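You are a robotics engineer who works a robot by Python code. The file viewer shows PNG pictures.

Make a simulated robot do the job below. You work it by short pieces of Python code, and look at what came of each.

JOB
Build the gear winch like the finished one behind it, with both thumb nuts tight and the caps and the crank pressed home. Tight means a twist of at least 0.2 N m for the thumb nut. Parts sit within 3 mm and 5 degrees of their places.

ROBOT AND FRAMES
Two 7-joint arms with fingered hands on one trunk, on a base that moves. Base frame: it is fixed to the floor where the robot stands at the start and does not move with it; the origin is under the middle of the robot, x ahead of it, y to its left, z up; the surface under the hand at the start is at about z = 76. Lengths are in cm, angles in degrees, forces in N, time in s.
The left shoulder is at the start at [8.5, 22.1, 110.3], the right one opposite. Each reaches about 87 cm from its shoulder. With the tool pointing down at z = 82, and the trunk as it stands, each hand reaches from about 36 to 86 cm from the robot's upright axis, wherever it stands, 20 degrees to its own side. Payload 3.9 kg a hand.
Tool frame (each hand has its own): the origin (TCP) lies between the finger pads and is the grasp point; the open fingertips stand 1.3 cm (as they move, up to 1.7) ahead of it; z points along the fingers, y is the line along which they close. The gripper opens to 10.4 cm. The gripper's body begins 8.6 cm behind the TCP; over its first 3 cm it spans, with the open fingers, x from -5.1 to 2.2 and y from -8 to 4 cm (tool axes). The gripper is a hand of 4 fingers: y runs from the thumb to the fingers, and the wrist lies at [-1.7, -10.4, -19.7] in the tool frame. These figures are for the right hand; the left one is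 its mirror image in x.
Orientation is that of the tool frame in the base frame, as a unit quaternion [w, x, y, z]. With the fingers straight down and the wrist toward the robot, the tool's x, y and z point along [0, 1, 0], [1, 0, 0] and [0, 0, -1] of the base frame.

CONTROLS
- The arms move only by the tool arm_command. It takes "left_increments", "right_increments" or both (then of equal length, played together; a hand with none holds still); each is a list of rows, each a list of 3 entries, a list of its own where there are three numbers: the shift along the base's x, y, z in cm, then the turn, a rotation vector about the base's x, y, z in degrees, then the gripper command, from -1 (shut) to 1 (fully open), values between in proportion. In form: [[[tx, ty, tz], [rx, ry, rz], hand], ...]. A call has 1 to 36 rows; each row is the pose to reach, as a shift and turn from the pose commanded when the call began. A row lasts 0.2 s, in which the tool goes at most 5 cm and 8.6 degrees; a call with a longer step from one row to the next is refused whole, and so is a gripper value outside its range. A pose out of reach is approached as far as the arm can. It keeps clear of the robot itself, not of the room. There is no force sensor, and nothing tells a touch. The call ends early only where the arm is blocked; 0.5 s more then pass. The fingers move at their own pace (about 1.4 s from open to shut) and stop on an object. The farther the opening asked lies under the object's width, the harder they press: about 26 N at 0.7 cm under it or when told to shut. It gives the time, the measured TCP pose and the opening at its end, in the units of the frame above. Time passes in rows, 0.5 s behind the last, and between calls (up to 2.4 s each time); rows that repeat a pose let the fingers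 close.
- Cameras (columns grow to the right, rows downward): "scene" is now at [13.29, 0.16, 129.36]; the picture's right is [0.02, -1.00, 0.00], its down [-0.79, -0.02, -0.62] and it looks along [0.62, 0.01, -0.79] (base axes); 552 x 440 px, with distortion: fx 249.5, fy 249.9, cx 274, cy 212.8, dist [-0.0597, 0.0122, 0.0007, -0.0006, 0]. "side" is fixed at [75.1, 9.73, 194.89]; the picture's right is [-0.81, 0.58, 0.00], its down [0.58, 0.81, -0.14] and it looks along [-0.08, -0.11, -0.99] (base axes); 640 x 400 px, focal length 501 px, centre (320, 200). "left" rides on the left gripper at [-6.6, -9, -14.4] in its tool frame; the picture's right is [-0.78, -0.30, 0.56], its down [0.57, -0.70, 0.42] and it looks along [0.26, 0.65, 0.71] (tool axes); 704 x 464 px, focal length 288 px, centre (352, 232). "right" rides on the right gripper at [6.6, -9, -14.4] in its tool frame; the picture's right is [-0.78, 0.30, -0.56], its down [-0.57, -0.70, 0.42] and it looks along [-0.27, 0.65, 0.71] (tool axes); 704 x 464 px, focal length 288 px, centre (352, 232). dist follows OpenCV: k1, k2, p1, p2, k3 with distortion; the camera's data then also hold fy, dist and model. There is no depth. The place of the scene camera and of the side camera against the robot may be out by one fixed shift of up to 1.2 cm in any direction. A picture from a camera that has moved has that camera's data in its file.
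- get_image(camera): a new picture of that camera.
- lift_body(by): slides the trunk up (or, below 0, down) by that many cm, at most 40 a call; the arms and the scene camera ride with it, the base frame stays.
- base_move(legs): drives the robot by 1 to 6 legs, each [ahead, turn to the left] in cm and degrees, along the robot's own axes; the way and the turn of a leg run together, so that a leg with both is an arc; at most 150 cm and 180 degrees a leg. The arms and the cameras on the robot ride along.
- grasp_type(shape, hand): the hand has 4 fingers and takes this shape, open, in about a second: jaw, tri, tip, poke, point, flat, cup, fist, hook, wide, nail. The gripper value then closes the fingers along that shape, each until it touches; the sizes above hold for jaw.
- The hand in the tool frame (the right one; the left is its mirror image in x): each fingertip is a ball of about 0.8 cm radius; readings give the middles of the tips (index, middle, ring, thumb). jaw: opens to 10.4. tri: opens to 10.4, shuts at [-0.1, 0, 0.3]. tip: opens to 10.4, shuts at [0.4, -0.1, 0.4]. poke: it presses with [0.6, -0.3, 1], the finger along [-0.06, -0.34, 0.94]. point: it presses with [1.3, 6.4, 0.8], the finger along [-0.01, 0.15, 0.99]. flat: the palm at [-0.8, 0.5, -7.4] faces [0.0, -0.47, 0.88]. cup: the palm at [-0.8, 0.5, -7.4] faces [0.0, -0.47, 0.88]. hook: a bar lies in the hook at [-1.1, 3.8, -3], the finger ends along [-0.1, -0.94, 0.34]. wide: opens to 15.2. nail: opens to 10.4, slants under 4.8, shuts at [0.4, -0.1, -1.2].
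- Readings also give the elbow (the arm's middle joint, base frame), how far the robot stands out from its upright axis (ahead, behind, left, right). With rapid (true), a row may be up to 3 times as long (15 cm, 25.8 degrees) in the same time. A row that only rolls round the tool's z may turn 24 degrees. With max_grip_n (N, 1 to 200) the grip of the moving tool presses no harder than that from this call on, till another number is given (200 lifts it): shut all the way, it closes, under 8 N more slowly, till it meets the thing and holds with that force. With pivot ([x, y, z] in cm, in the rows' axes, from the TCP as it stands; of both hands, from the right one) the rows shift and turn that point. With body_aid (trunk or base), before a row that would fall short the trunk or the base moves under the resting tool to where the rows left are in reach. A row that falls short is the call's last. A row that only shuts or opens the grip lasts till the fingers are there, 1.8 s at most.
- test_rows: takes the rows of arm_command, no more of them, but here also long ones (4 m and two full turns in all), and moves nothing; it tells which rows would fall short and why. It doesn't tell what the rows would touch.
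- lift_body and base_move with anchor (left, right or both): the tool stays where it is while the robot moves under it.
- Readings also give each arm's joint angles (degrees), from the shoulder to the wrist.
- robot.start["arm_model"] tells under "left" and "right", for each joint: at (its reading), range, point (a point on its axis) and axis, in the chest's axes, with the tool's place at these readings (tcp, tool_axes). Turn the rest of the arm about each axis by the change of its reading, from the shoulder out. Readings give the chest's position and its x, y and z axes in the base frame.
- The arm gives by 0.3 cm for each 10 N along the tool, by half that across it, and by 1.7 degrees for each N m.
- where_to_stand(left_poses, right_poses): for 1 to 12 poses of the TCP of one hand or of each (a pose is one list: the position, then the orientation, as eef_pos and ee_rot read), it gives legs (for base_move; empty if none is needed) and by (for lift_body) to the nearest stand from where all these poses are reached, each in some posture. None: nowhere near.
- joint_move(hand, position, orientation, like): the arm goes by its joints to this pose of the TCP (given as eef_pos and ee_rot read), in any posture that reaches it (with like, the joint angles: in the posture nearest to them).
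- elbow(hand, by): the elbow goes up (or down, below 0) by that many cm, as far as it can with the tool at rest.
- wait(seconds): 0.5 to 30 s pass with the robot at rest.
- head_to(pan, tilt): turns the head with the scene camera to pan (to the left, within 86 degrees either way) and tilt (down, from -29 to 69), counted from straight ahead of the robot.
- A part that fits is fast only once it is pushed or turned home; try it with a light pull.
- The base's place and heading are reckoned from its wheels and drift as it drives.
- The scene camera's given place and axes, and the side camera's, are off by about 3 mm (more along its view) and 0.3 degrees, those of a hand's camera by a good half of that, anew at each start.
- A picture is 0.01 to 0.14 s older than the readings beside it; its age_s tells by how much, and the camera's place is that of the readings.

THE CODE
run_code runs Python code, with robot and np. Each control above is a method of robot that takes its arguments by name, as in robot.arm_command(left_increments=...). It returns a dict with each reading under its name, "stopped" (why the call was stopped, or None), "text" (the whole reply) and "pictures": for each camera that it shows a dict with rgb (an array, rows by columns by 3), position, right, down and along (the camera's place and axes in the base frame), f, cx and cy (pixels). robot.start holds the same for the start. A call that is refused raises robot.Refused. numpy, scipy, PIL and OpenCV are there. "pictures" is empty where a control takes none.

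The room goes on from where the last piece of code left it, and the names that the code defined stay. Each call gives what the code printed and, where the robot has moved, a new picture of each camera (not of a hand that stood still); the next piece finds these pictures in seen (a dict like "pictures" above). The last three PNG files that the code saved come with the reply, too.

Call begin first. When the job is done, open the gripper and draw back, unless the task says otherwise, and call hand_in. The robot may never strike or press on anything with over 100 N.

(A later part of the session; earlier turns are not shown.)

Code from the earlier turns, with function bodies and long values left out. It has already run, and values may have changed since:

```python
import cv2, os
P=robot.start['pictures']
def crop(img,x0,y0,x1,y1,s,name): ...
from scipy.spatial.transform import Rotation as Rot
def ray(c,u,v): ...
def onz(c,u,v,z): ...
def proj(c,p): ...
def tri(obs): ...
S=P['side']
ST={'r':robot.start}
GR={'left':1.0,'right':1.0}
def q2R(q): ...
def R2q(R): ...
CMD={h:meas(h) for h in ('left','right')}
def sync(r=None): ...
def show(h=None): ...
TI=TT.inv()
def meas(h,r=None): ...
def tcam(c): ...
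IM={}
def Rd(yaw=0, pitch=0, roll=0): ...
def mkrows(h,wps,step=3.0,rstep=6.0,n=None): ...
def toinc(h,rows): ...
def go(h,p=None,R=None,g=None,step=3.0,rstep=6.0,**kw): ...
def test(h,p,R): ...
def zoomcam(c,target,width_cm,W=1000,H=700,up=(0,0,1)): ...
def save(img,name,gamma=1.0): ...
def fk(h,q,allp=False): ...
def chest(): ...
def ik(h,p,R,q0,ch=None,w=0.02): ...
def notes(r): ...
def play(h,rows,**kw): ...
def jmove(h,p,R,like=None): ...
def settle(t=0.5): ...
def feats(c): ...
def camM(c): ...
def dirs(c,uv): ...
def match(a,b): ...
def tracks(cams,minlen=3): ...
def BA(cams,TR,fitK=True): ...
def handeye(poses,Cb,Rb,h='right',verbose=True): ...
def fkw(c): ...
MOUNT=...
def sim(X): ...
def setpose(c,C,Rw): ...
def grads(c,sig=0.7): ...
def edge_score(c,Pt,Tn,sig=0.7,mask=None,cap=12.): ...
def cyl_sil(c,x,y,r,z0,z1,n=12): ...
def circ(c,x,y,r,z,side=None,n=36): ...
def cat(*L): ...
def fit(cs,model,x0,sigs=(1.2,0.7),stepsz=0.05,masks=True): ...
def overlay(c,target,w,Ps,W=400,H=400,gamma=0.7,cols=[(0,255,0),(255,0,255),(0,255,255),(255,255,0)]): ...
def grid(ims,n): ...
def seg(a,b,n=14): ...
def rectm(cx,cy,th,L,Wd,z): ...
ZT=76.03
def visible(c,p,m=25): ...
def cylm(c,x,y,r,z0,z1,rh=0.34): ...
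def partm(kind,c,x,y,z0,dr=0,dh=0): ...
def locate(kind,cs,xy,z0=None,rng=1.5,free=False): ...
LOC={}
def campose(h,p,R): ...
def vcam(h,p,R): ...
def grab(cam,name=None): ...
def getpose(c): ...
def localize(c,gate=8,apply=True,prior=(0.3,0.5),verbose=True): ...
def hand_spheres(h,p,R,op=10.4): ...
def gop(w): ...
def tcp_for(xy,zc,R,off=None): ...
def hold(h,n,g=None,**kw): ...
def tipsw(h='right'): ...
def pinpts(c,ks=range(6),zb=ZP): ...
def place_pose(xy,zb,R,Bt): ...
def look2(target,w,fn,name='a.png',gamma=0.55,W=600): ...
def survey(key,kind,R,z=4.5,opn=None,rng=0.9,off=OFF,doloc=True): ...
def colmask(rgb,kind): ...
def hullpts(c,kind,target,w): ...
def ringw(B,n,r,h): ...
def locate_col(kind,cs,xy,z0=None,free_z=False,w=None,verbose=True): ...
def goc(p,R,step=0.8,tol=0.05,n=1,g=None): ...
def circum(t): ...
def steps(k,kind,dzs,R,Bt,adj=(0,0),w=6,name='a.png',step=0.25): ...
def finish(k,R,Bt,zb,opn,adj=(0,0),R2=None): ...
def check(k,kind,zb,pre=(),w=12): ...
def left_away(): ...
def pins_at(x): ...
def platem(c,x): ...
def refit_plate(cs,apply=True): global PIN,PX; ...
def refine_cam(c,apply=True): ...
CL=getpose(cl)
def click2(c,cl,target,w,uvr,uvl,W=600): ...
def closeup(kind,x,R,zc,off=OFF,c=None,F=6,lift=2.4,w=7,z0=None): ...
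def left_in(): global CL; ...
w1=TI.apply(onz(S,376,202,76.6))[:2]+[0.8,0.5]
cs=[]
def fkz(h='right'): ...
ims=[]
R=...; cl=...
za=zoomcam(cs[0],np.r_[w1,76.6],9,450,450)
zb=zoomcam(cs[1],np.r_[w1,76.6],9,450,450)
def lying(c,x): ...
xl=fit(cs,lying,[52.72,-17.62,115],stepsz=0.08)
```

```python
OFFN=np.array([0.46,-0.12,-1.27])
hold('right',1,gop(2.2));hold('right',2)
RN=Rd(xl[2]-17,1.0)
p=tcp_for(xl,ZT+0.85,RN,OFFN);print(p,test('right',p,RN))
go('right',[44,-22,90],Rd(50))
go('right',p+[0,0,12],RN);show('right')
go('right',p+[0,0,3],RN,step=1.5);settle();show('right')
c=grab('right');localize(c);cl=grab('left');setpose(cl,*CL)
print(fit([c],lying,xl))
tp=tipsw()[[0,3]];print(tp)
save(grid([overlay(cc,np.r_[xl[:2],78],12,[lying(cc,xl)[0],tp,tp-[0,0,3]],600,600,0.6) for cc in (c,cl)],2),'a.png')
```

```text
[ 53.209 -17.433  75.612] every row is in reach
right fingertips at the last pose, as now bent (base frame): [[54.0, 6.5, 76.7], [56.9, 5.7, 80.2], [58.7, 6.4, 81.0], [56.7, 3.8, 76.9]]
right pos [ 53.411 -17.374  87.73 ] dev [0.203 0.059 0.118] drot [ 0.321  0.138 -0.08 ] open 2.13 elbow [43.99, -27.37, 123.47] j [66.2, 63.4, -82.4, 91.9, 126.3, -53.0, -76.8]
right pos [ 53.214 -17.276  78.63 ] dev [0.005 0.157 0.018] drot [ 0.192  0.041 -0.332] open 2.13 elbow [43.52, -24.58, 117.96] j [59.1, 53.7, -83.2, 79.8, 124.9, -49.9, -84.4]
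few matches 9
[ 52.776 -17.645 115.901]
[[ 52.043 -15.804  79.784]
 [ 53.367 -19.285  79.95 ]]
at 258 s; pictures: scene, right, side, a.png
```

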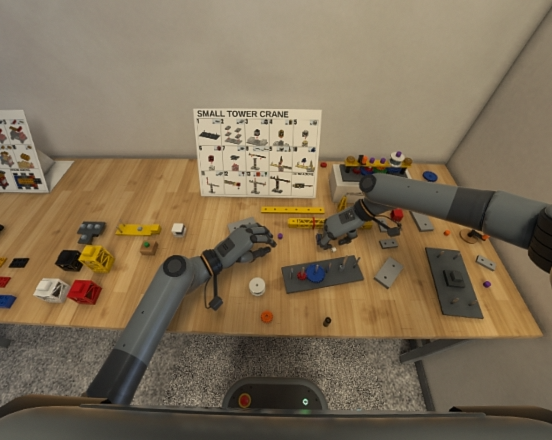

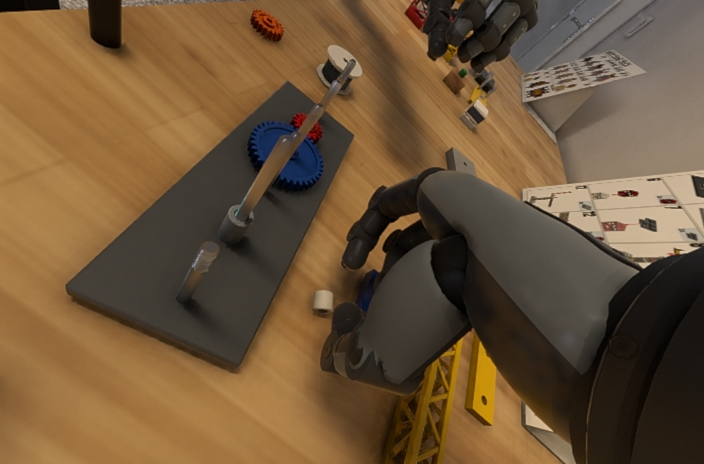

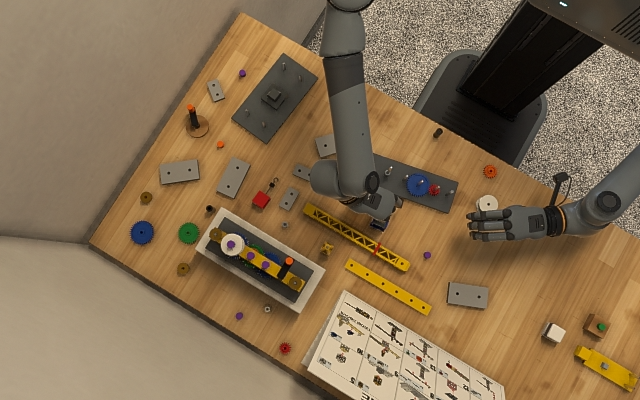

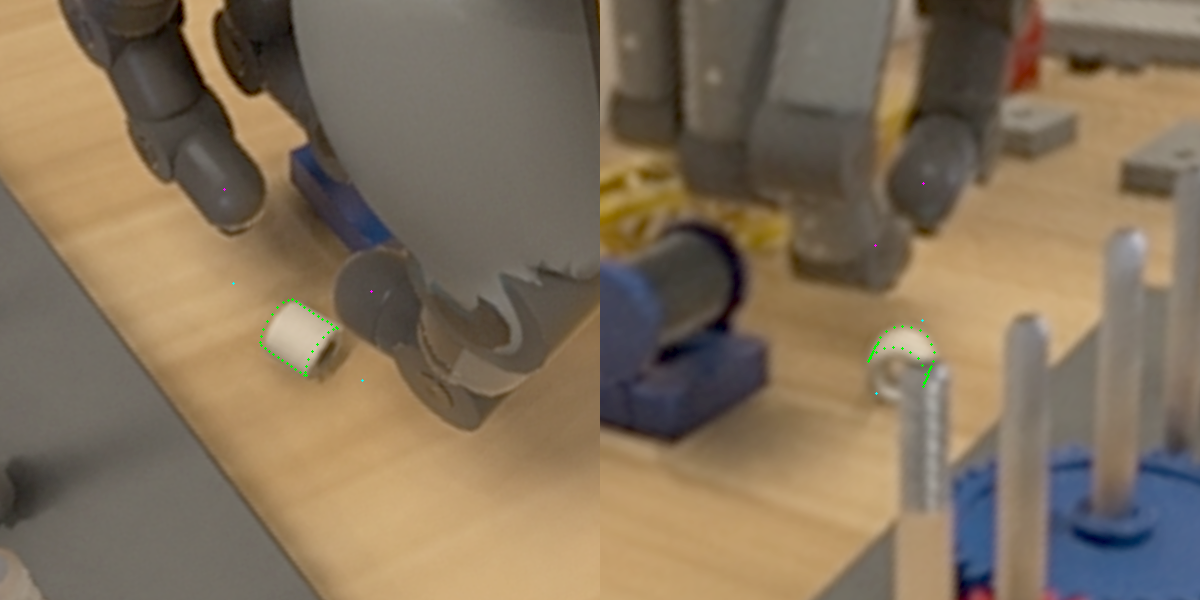

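```python
def Rp(head,roll=0,pitch=1.0):
    # nail pinch line along heading 'head'; roll>0 lowers the camera side
    u=np.array([np.cos(np.radians(head)),np.sin(np.radians(head)),0]);return Rot.from_rotvec(-u*np.radians(roll))*Rd(head-17,pitch)
RN=Rp(xl[2],16)
p=tcp_for(xl,ZT+0.95,RN,OFFN)
print('ring underside',p+RN.apply([-3.3,2.2,-3.8])-[0,0,0.85],'cam',p+RN.apply(MOUNT['right'][0]))
go('right',p+[0,0,3],RN,step=1,rstep=4);go('right',p+[0,0,0.8],RN,step=0.6)
c=grab('right');localize(c);cl=grab('left');setpose(cl,*CL);print(fit([c],lying,xl))
ims=[overlay(cc,np.r_[xl[:2],77.5],9,[lying(cc,xl)[0],tipsw()[[0,3]]],450,450,0.6) for cc in (c,cl)]
go('right',p,RN,step=0.3);show('right')
c=grab('right');localize(c);cl=grab('left');setpose(cl,*CL)
ims+=[overlay(cc,np.r_[xl[:2],77.5],9,[lying(cc,xl)[0],tipsw()[[0,3]]],450,450,0.6) for cc in (c,cl)]
save(grid(ims,2),'a.png')
```

```text
ring underside [ 55.353 -15.197  79.775] cam [ 45.19  -28.74   87.147]
few matches 6
[ 52.776 -17.645 115.901]
right pos [ 53.519 -17.028  75.91 ] dev [0.013 0.261 0.016] drot [ 0.255 -0.042  0.027] open 2.13 elbow [41.6, -27.69, 115.36] j [48.6, 56.8, -76.7, 84.2, 125.7, -37.4, -100.5]
few matches 9
at 261 s; pictures: scene, right, side, a.png
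```

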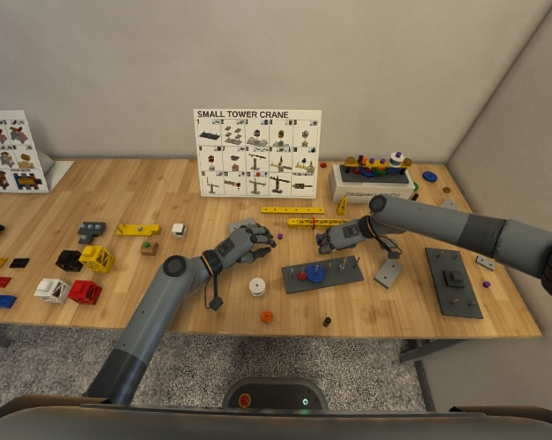

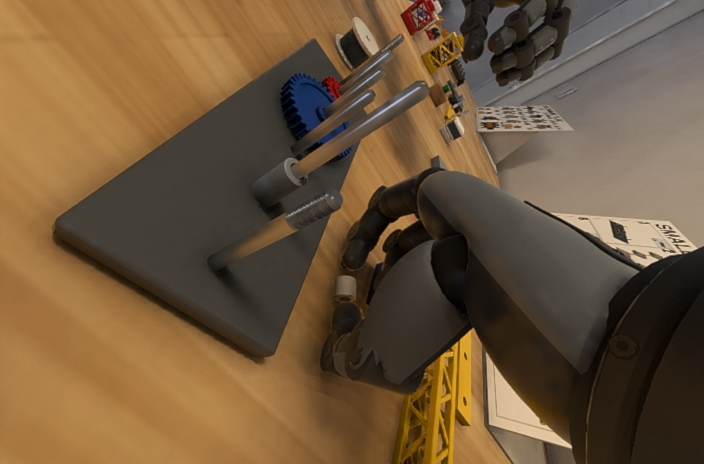

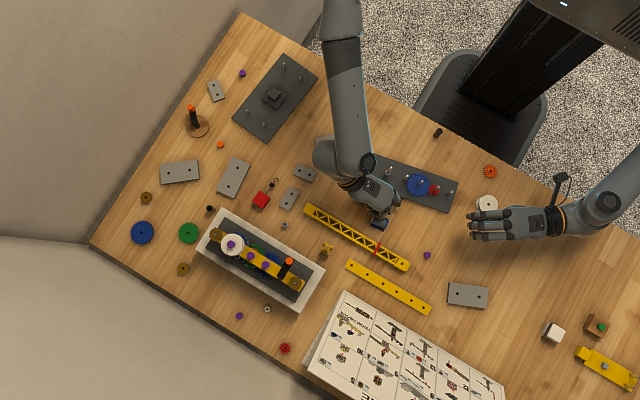

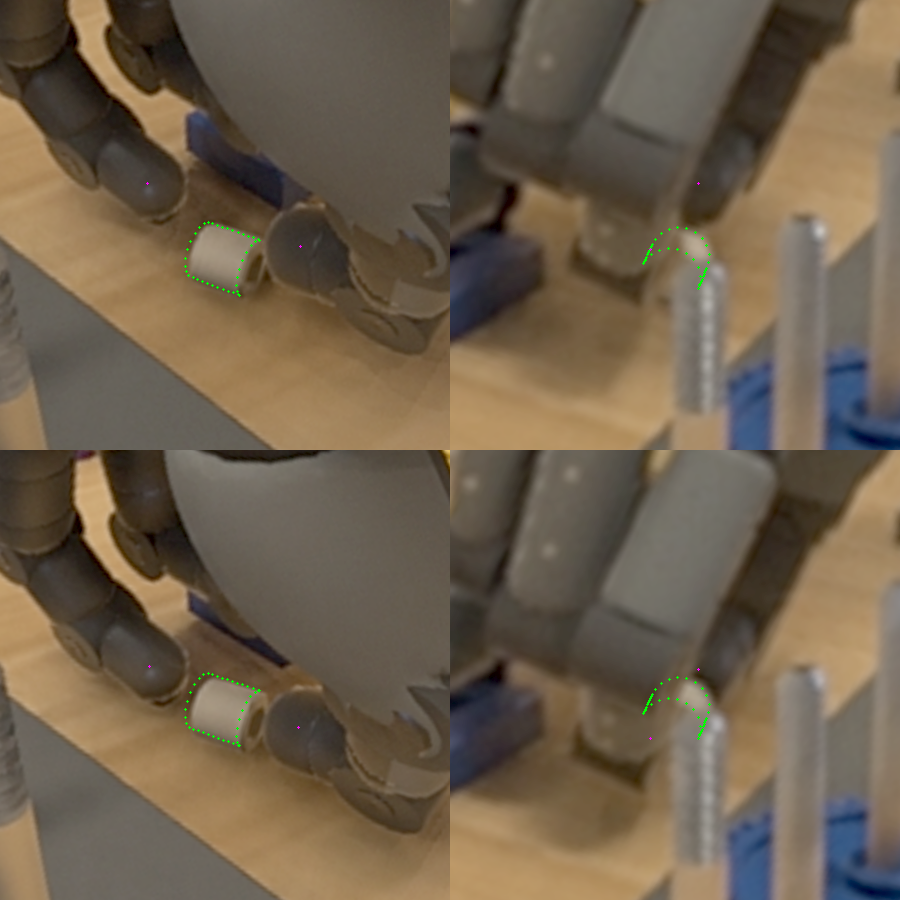

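```python
go('right',p+[0.03,-0.1,-0.13],RN,step=0.3)
hold('right',1,-1,max_grip_n=5);r=hold('right',4);print(r['right_opening'],r['right_fingertips'])
c1=grab('right')
go('right',CMD['right'][0]+[0,0,2.4],step=0.6);print(ST['r']['right_fingertips'])
c2=grab('right');cl=grab('left');setpose(cl,*CL)
save(grid([overlay(cc,np.r_[xl[:2],77+dz],7,[[0,0,0]],450,450,0.55) for cc,dz in ((c1,0),(c2,2.4),(cl,2.4))],3),'a.png')
```

```text
0.76 [[0.75, 0.92, -1.14], [-1.09, -0.32, -5.43], [-2.96, -0.57, -6.08], [-0.01, -1.38, -1.41]]
[[0.75, 0.92, -1.14], [-1.11, -0.33, -5.38], [-3.0, -0.51, -5.98], [-0.01, -1.47, -1.2]]
at 265 s; pictures: scene, right, side, a.png
```

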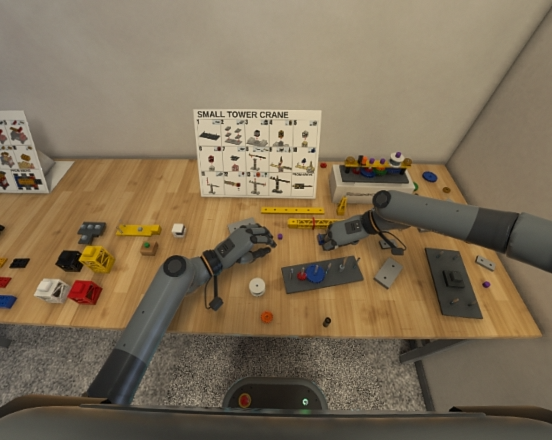

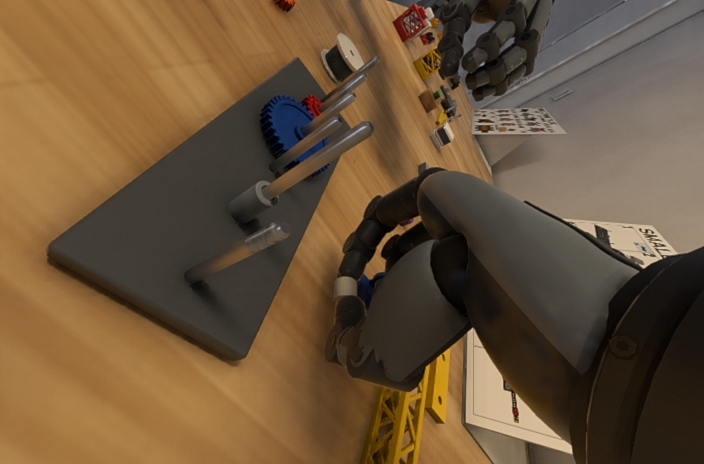

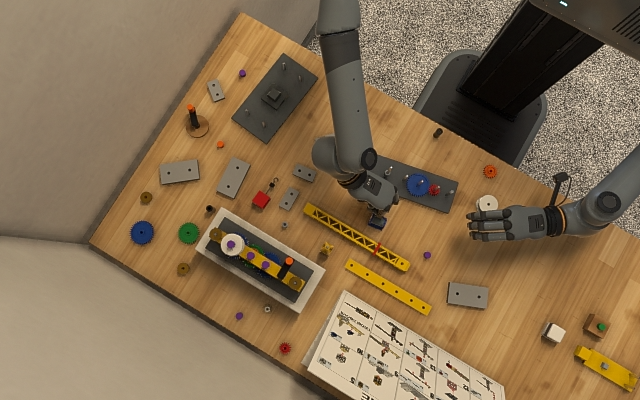

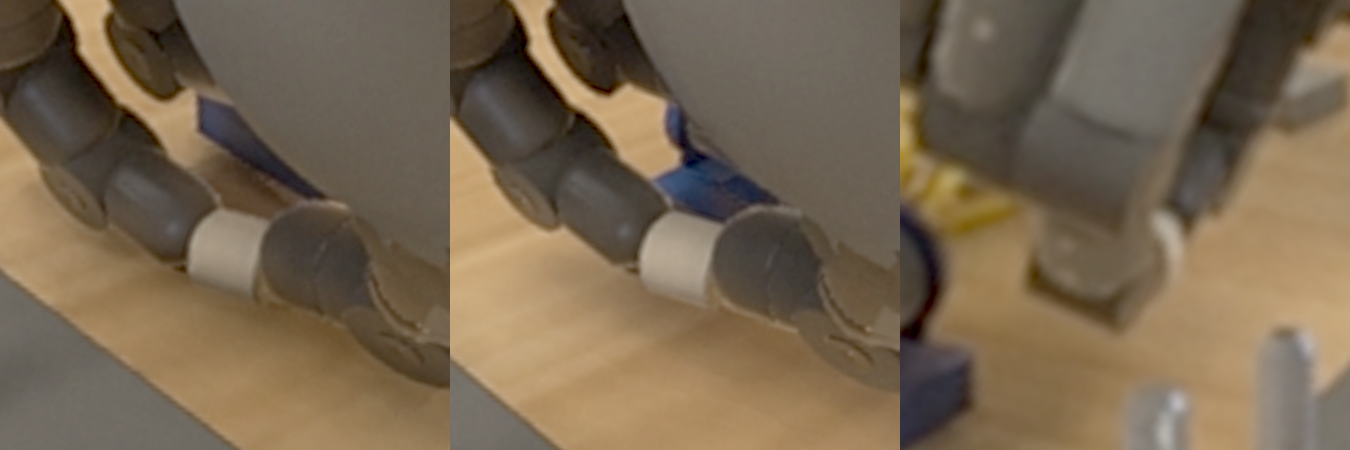

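```python
go('right',CMD['right'][0]+[0,0,10],step=1.5)
S1=np.array([36.0,-24.0])
go('right',tcp_for([46,-24],90,Rp(60),OFFN),Rp(60),step=2,rstep=5)
RN=Rp(5)
go('right',tcp_for(S1,88,RN,OFFN),RN,step=2,rstep=5);show('right')
go('right',tcp_for(S1,ZT+2,RN,OFFN),RN,step=1.5)
c=goc(tcp_for(S1,ZT+0.8,RN,OFFN),RN,step=0.4);print(ST['r']['right_fingertips'])
ims=[overlay(c,np.r_[S1,77],7,[lying(c,np.r_[S1,5])[0]],450,450,0.55)]
hold('right',1,gop(2.4));hold('right',3)
c=grab('right');localize(c);ims+=[overlay(c,np.r_[S1,77],7,[lying(c,np.r_[S1,5])[0]],450,450,0.55)]
go('right',CMD['right'][0]+[0,0,4],step=0.8);settle(1)
c=grab('right');localize(c);ims+=[overlay(c,np.r_[S1,77],7,[lying(c,np.r_[S1,5])[0]],450,450,0.55)]
save(grid(ims,3),'a.png')
```

```text
right pos [ 36.145 -24.44   86.78 ] dev [0.102 0.04  0.048] drot [ 0.271 -0.149 -0.091] open 0.68 elbow [30.77, -42.13, 122.54] j [16.2, 90.9, -75.9, 144.4, -8.0, -63.4, 108.8]
few matches 5
[[0.79, 0.93, -1.16], [-1.11, -0.33, -5.38], [-3.03, -0.75, -5.91], [0.1, -1.56, -1.41]]
few matches 4
loc right inl 7 / 16 tcp dev [0.124 0.039 0.068] rot [-0.025  0.052  0.017]
at 280 s; pictures: scene, right, side, a.png
```

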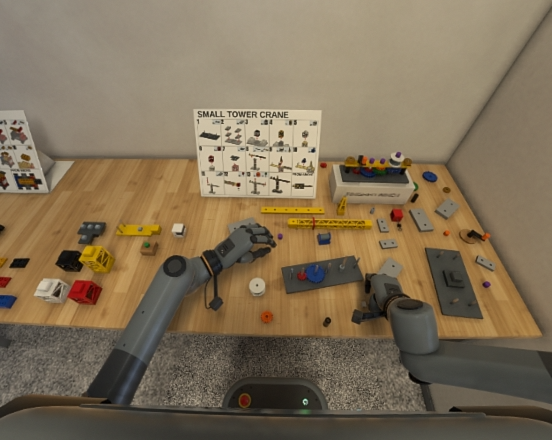

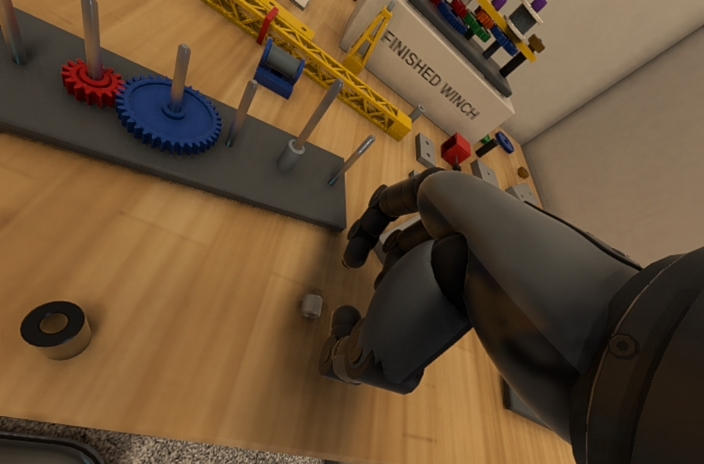

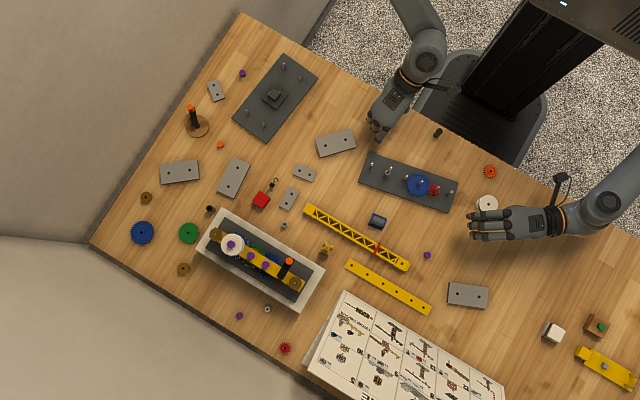

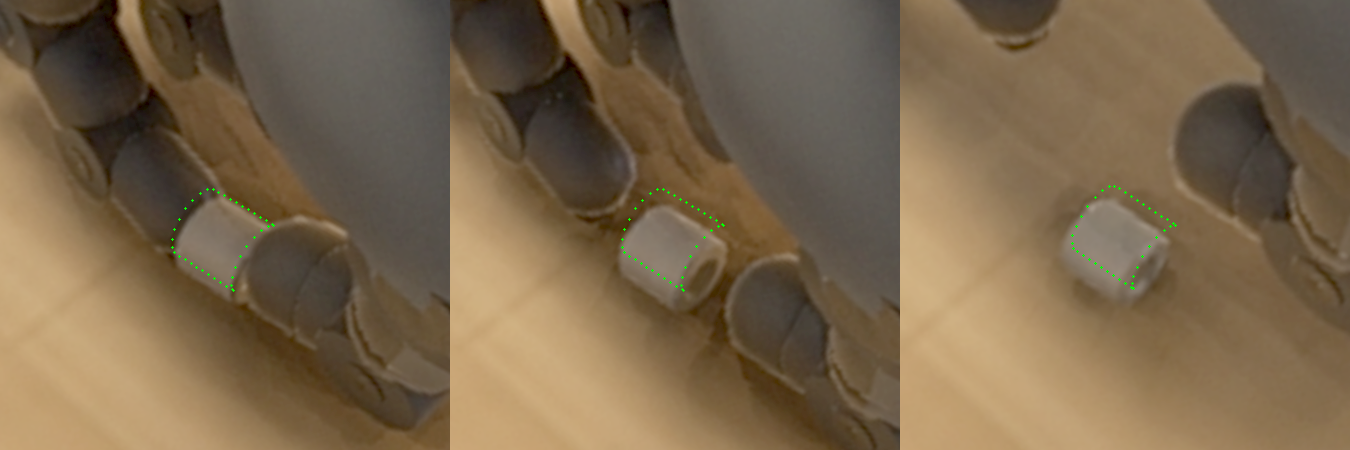

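```python
s1=grab('side')
a=P['side']['rgb'][195:250,350:410];b=s1['rgb'][195:250,350:410]
save(np.hstack([cv2.resize(k,None,fx=8,fy=8,interpolation=cv2.INTER_CUBIC) for k in(a,b)]),'a.png')
save(np.hstack([zoomcam(k,[56.5,-14,77],10,500,500)['rgb'] for k in(IM['pl2'],c)]),'b.png',0.7)
```

```text
at 280 s; pictures: a.png, b.png
```

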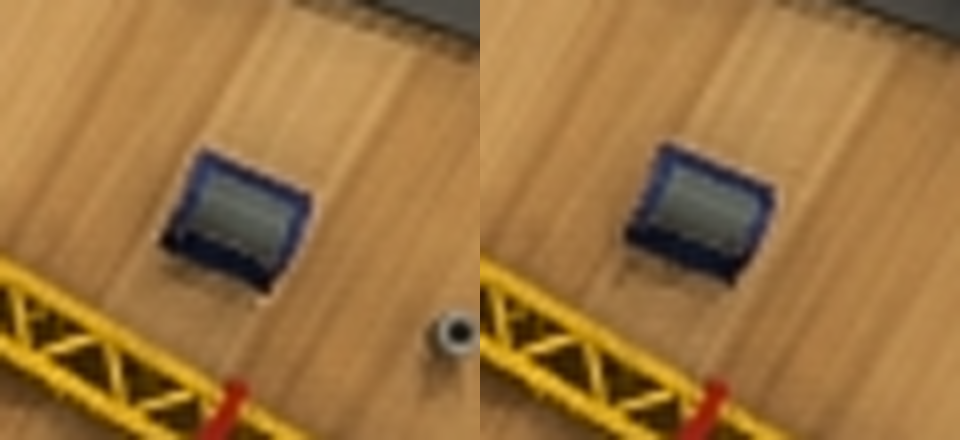

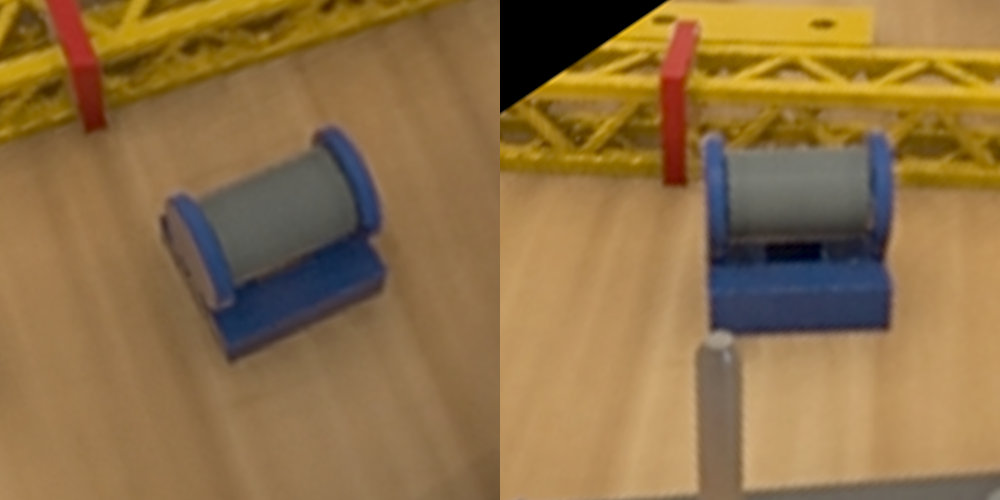

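```python
go('right',tcp_for(S1+[1,-2],84,RN,OFFN),RN,step=1.5);settle();c2=grab('right');localize(c2)
xl=fit([c2],lying,[35.85,-23.75,5],masks=False,stepsz=0.08);print(xl,fit([c],lying,[35.85,-23.75,5],masks=False,stepsz=0.08))
save(overlay(c2,np.r_[S1,77],6,[lying(c2,xl)[0]],450,450,0.55),'a.png')
cp,cR=chest()
for dz in(0,8,16):
  q=ST['r']['right_joint angles']
  for hd,ro,z in((50,0,82),(95,0,77),(95,30,84),(95,55,84),(95,78,78),(70,78,78),(110,78,78)):
    R=Rp(hd,ro);p=tcp_for([37,-24],z,R,OFFN);o=ik('right',p,R,q,(cp+[0,0,dz],cR));q=o[0];print(dz,hd,ro,np.round(o[0]),round(o[1],2),np.round(o[3]),round(o[4]),'cam',np.round(p+R.apply(MOUNT['right'][0]),1))
```

```text
loc right inl 18 / 38 tcp dev [0.127 0.017 0.202] rot [ 0.063  0.285 -0.129]
[ 35.928 -23.801   0.824] [ 35.934 -23.753  -1.723]
0 50 0 [ 16.  90. -75. 125. -15. -17.  80.] 0.0 [ 11. -51. 122.] 19 cam [ 26.3 -23.7  95. ]
0 95 0 [ 17.  76. -64.  96. -56.  32.  86.] 0.0 [ 14. -49. 116.] 48 cam [ 29.2 -31.4  90. ]
0 95 30 [-23.  76. -29. 116. -41.  15.  43.] 0.0 [  2. -50. 117.] 28 cam [ 23.8 -31.8  91. ]
0 95 55 [-38.  50. -18. 113. -29.  25.  -4.] 0.0 [ -8. -43. 109.] 28 cam [ 22.2 -32.   84.6]
0 95 78 [-10.  65. -63. 101.  43.  53. -81.] 0.0 [  4. -47. 110.] 43 cam [ 23.2 -31.9  72.5]
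0 70 78 [ -18.   57.  -56.  111.   71.   53. -111.] 0.0 [  1. -45. 107.] 33 cam [ 21.1 -25.3  72.5]
0 110 78 [ -6.  65. -63.  91.  23.  58. -62.] 0.0 [  6. -47. 110.] 53 cam [ 25.7 -35.2  72.5]
8 50 0 [  3.  74. -65. 111. -14. -16.  69.] 0.0 [  9. -49. 122.] 33 cam [ 26.3 -23.7  95. ]
8 95 0 [ 13.  62. -63.  80. -57.  33.  76.] 0.0 [ 14. -46. 118.] 64 cam [ 29.2 -31.4  90. ]
8 95 30 [-13.  70. -47. 107. -15.  12.  12.] 0.0 [  4. -49. 121.] 37 cam [ 23.8 -31.8  91. ]
8 95 55 [ -9.  72. -59. 112.  54.  29. -73.] 0.0 [  5. -49. 121.] 32 cam [ 22.2 -32.   84.6]
8 95 78 [ -9.  48. -60.  76.  30.  59. -71.] 0.0 [  4. -42. 111.] 56 cam [ 23.2 -31.9  72.5]
8 70 78 [-17.  41. -54.  88.  55.  54. -98.] 0.0 [  0. -39. 110.] 49 cam [ 21.1 -25.3  72.5]
8 110 78 [ -4.  47. -60.  65.  12.  67. -56.] 0.0 [  6. -42. 111.] 48 cam [ 25.7 -35.2  72.5]
16 50 0 [ -2.  58. -59.  94. -12. -10.  56.] 0.0 [  7. -46. 123.] 50 cam [ 26.3 -23.7  95. ]
16 95 0 [ 11.  47. -59.  60. -55.  37.  64.] 0.0 [ 14. -41. 120.] 58 cam [ 29.2 -31.4  90. ]
16 95 30 [ -2.  63. -62.  97.  20.  12. -23.] 0.0 [  7. -47. 125.] 47 cam [ 23.8 -31.8  91. ]
16 95 55 [ -5.  58. -64.  91.  42.  35. -65.] 0.0 [  6. -45. 123.] 53 cam [ 22.2 -32.   84.6]
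16 95 78 [  1.  28. -68.  37.  30.  75. -66.] 0.0 [  9. -33. 114.] 35 cam [ 23.2 -31.9  72.5]
16 70 78 [-10.  23. -53.  54.  42.  64. -83.] 0.0 [  3. -31. 113.] 46 cam [ 21.1 -25.3  72.5]
16 110 78 [  18.   22. -132.   21.   78.   94.  -63.] 0.16 [ 14. -31. 114.] 15 cam [ 25.7 -35.2  72.5]
at 281 s; pictures: scene, right, side, a.png
```

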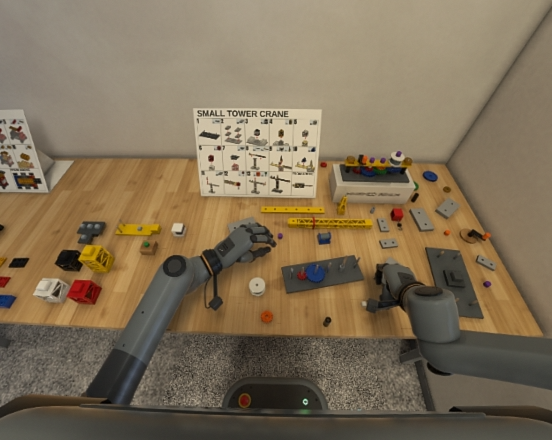

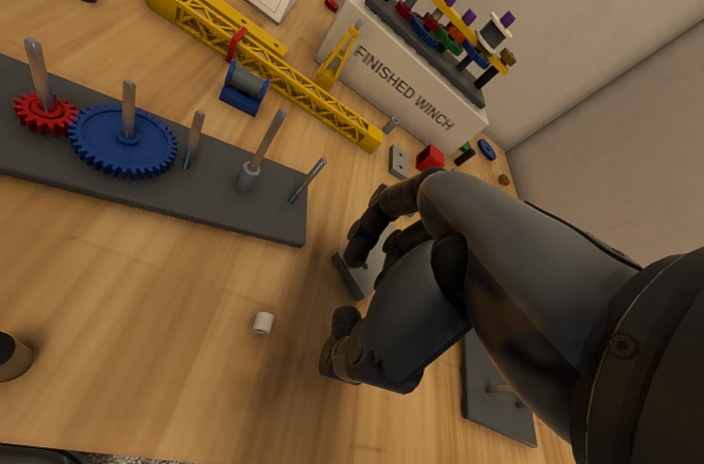

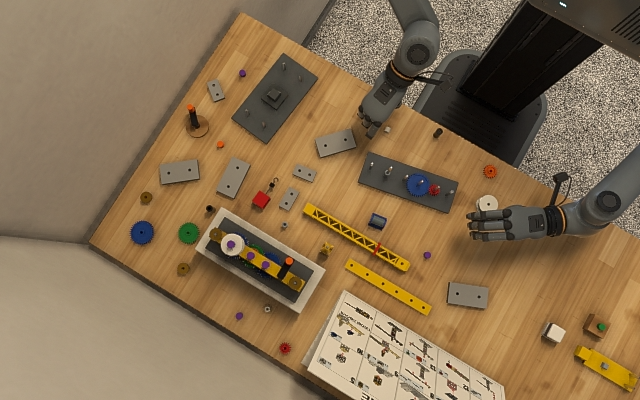

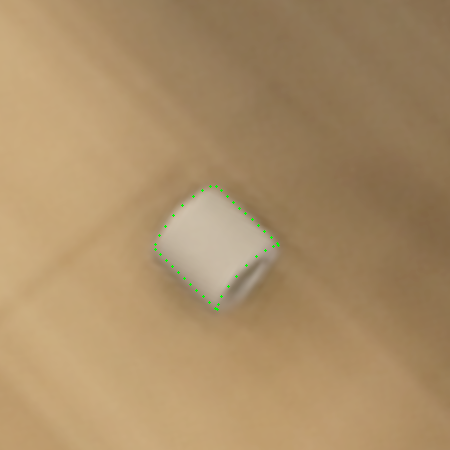

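```python
xl=np.array([35.90,-23.80,0.0])
RN=Rp(90,-6)
go('right',tcp_for([38,-25],88,RN,OFFN),Rp(45),step=2);go('right',tcp_for(xl,86,RN,OFFN),RN,step=2);show('right')
go('right',tcp_for(xl,ZT+3,RN,OFFN),RN,step=1.5);settle()
c=grab('right');localize(c);x2=fit([c],lying,xl,masks=False,stepsz=0.08);print(x2)
def Rtilt(hd,ro,ti=0):
    n=np.array([-np.sin(np.radians(hd)),np.cos(np.radians(hd)),0]);return Rot.from_rotvec(n*np.radians(ti))*Rp(hd,ro)
wps=[(tcp_for([35.5,-24],86,Rp(90,ro),OFFN),Rp(90,ro)) for ro in(-6,15,30,45,60,72)]+[(tcp_for([35.5,-24],77.3,Rtilt(90,72,6),OFFN),Rtilt(90,72,6))]
rows=mkrows('right',wps,step=3,rstep=7);print(len(rows),robot.test_rows(right_increments=toinc('right',rows))['text'])
sp,rr=hand_spheres('right',*wps[-1],0.8);print(np.c_[sp,sp[:,2]-rr][:7])
print('ring',tcp_for(xl,ZT+0.8,RN,OFFN)+RN.apply([[-3.3,2.2,-3.8],[-3.1,-0.4,-3.9]]))
save(overlay(c,np.r_[xl[:2],77.5],9,[lying(c,x2)[0],tipsw()[[0,3]]],600,600,0.55),'a.png')
```

```text
right pos [ 36.211 -23.617  84.75 ] dev [-0.035  0.182  0.061] drot [ 0.212  0.094 -0.115] open 2.5 elbow [36.87, -36.8, 130.94] j [79.7, 91.0, -118.9, 128.6, 118.7, -19.6, -55.6]
loc right inl 35 / 73 tcp dev [0.054 0.023 0.081] rot [ 0.001 -0.105 -0.183]
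[ 35.89  -23.631   0.63 ]
20 every row is in reach
right fingertips at the last pose, as now bent (base frame): [[41.4, -5.8, 77.2], [39.9, -9.3, 79.7], [39.8, -10.0, 81.7], [42.9, -9.6, 77.3]]
[[ 17.826 -34.223  83.056  77.556]
 [ 22.238 -30.936  82.243  77.743]
 [ 26.064 -27.013  81.534  77.534]
 [ 28.264 -23.121  81.653  78.353]
 [ 29.929 -27.317  78.858  76.858]
 [ 19.615 -32.02   73.755  71.255]
 [ 20.721 -31.806  76.551  75.051]]
ring [[ 40.406 -22.723  78.941]
 [ 39.465 -25.152  79.094]]
at 287 s; pictures: scene, right, side, a.png
```

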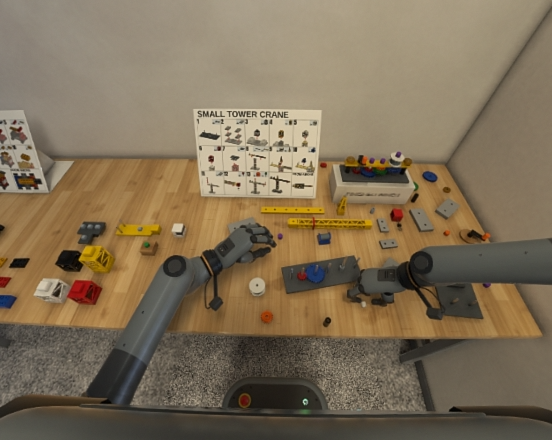

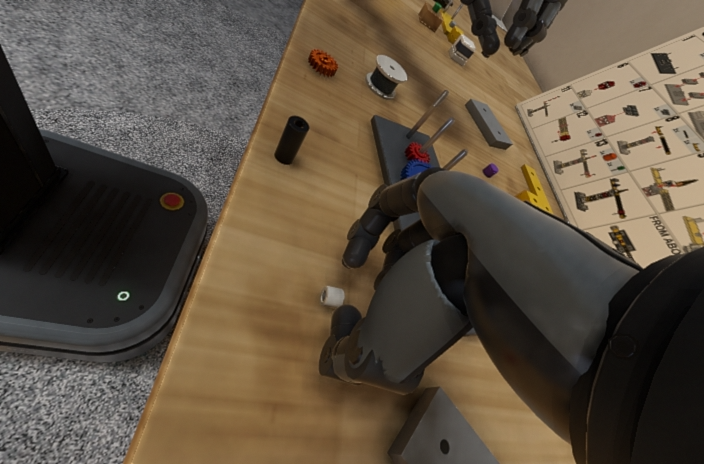

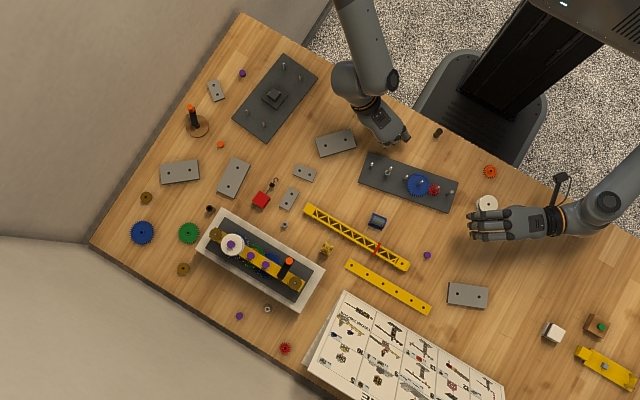

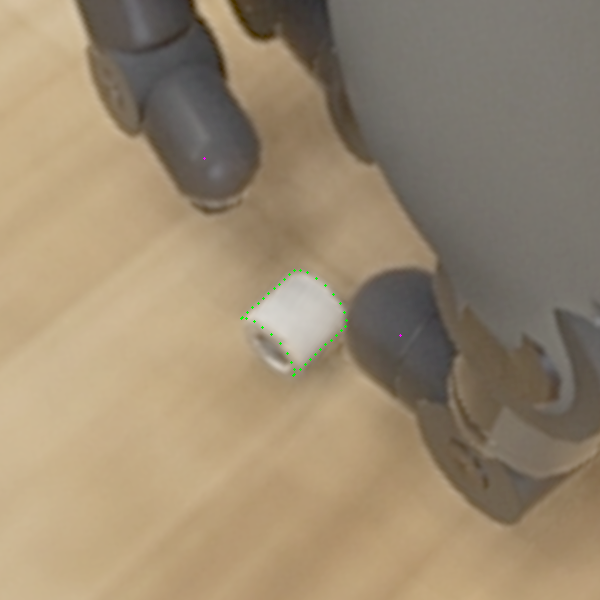

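```python
OFFN=np.array([0.43,-0.18,-1.27])
xl=np.array([35.9,-23.70,0.5])
go('right',tcp_for(xl,ZT+0.78,RN,OFFN)-[0.03,0.04,0.05],RN,step=0.5);show('right')
c0=grab('right');localize(c0)
hold('right',1,-1,max_grip_n=5);r=hold('right',4);print(r['right_opening'],r['right_fingertips'])
c1=grab('right');localize(c1)
go('right',CMD['right'][0]+[0,0,2.4],step=0.6);print(ST['r']['right_fingertips'])
c2=grab('right');localize(c2);cl=grab('left');setpose(cl,*CL)
save(grid([overlay(cc,np.r_[xl[:2],77+dz],6,[lying(cc,xl)[0]+[0,0,dz]],450,450,0.55) for cc,dz in ((c0,0),(c1,0),(c2,2.4))],3),'a.png')
```

```text
right pos [ 36.337 -23.628  75.62 ] dev [0.132 0.044 0.169] drot [0.071 0.026 0.006] open 2.52 elbow [40.42, -34.32, 124.77] j [63.1, 77.5, -111.5, 114.3, 124.6, -13.6, -66.0]
loc right inl 36 / 70 tcp dev [0.094 0.032 0.032] rot [ 0.051 -0.135 -0.252]
0.66 [[0.69, 0.74, -1.21], [-1.1, -0.26, -5.44], [-2.97, -0.68, -6.19], [-0.07, -1.57, -1.35]]
loc right inl 35 / 61 tcp dev [0.129 0.12  0.002] rot [ 0.189 -0.192 -0.271]
[[0.78, 0.69, -1.1], [-1.1, -0.21, -5.62], [-2.97, -0.68, -6.19], [0.09, -1.39, -1.33]]
loc right inl 54 / 82 tcp dev [-0.041 -0.006  0.074] rot [ 0.062 -0.085 -0.207]
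at 292 s; pictures: scene, right, side, a.png
```

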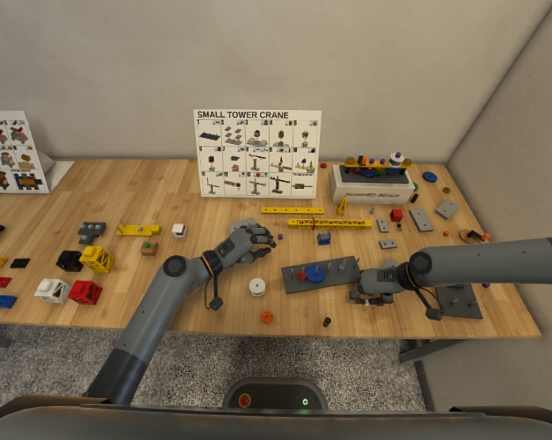

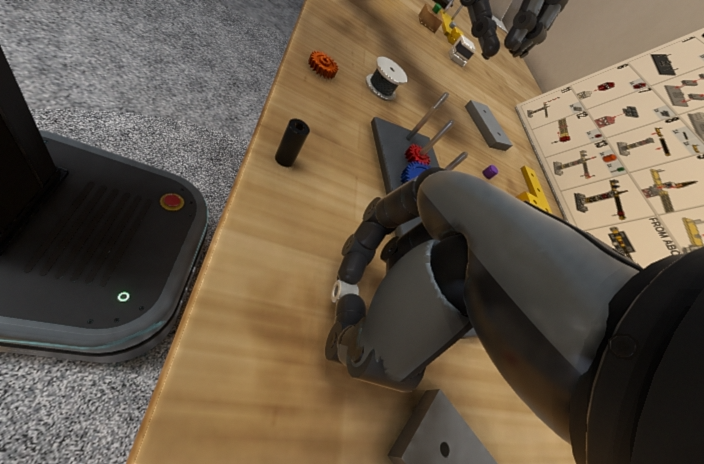

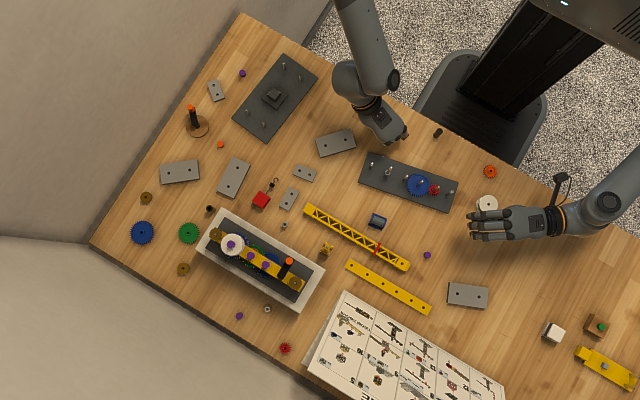

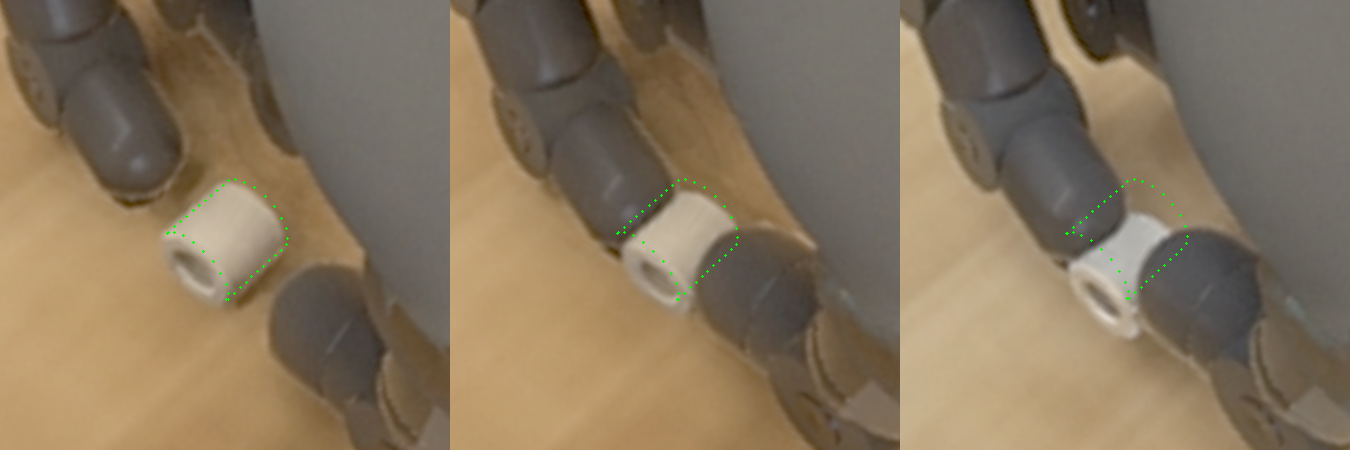

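```python
S2=[35.8,-24]
wps=[(tcp_for(S2,79.5,Rp(90,ro),OFFN),Rp(90,ro)) for ro in(-6,10,25,40,55)]+[(tcp_for(S2,79.5,Rtilt(90,70,5),OFFN),Rtilt(90,70,5))]
play('right',mkrows('right',wps,step=2,rstep=4));show('right');print(ST['r']['right_fingertips'])
c2=grab('right');cl=grab('left');setpose(cl,*CL)
save(grid([overlay(cc,np.r_[S2,79.5],w,[cylm(cc,*S2,0.6,78.9,80.1)[0]],500,500,0.55) for cc,w in ((c2,7),(cl,9))],2),'a.png')
```

```text
right pos [ 37.142 -23.96   79.57 ] dev [-0.009 -0.028  0.067] drot [-0.016 -0.25  -0.078] open 0.43 elbow [36.42, -37.07, 117.97] j [40.3, 74.1, -121.3, 118.7, 86.6, 67.7, -105.7]
[[0.81, 0.62, -1.21], [-1.1, -0.21, -5.62], [-2.97, -0.68, -6.19], [0.09, -1.39, -1.33]]
at 296 s; pictures: scene, right, side, a.png
```

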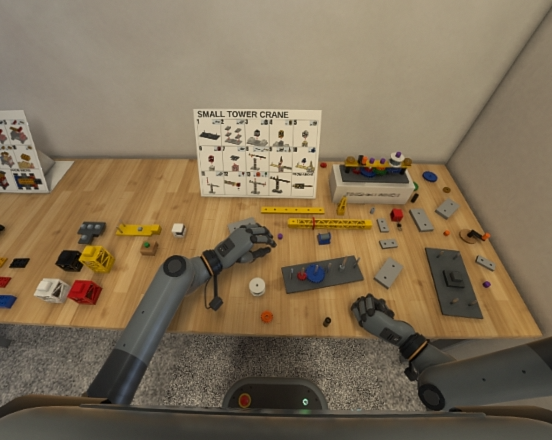

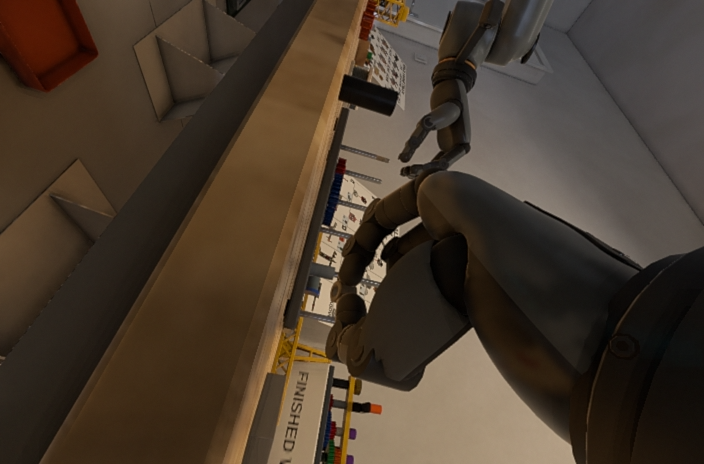

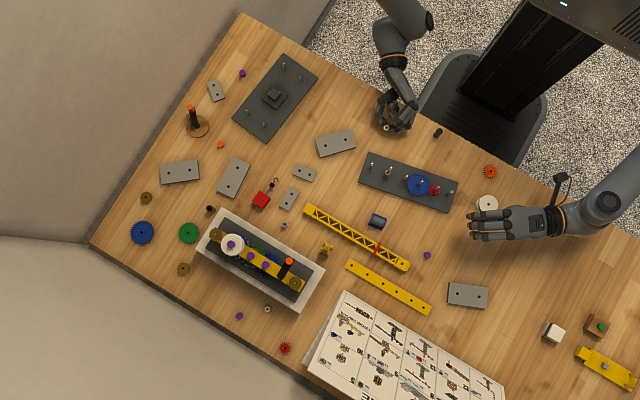

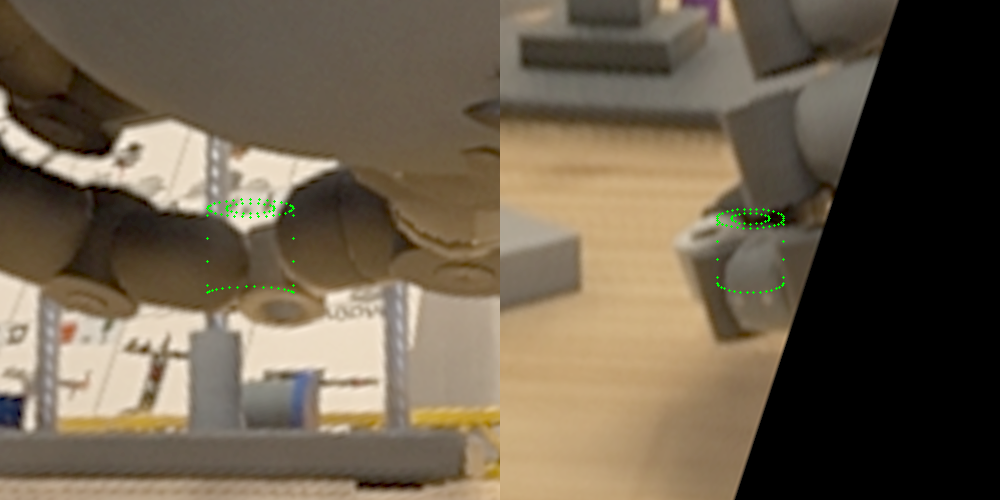

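```python
R=Rtilt(90,75,4)
go('right',tcp_for(S2,79,R,OFFN),R,rstep=3)
ims=[]
for z in(77.6,77.3,77.12):
    go('right',tcp_for(S2,z,R,OFFN),R,step=0.4);show('right');print(fkz()[2]+124.7-CMD['right'][0][2])
    cl=grab('left');setpose(cl,*CL);ims.append(overlay(cl,np.r_[S2[0]+0.8,S2[1],77],6,[cylm(cl,*S2,0.6,ZT,ZT+1.2)[0]],400,400,0.55))
hold('right',1,gop(2.6));hold('right',3)
cl=grab('left');setpose(cl,*CL);ims.append(overlay(cl,np.r_[S2[0]+0.8,S2[1],77],6,[cylm(cl,*S2,0.6,ZT,ZT+1.2)[0]],400,400,0.55))
go('right',CMD['right'][0]+[0,0,4],step=0.8)
cl=grab('left');setpose(cl,*CL);ims.append(overlay(cl,np.r_[S2[0]+0.8,S2[1],77],6,[cylm(cl,*S2,0.6,ZT,ZT+1.2)[0]],400,400,0.55))
save(grid(ims,3),'a.png')
```

```text
right pos [ 37.199 -23.854  77.8  ] dev [0.054 0.07  0.079] drot [ 0.048 -0.088 -0.185] open 0.26 elbow [36.17, -35.84, 114.72] j [36.0, 68.4, -119.9, 110.5, 82.8, 73.6, -104.9]
0.02661411391140689
right pos [ 37.193 -23.993  77.36 ] dev [ 0.048 -0.069 -0.061] drot [ 0.048 -0.088 -0.185] open 0.26 elbow [36.41, -35.79, 114.78] j [35.7, 67.8, -119.8, 109.7, 82.8, 73.8, -104.7]
-0.004561820193316635
right pos [ 37.164 -23.86   77.27 ] dev [0.019 0.064 0.029] drot [ 0.048 -0.088 -0.185] open 0.26 elbow [35.92, -35.74, 114.56] j [35.6, 67.6, -119.7, 109.5, 82.8, 73.8, -104.6]
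0.08984183549689817
at 303 s; pictures: scene, right, side, a.png
```

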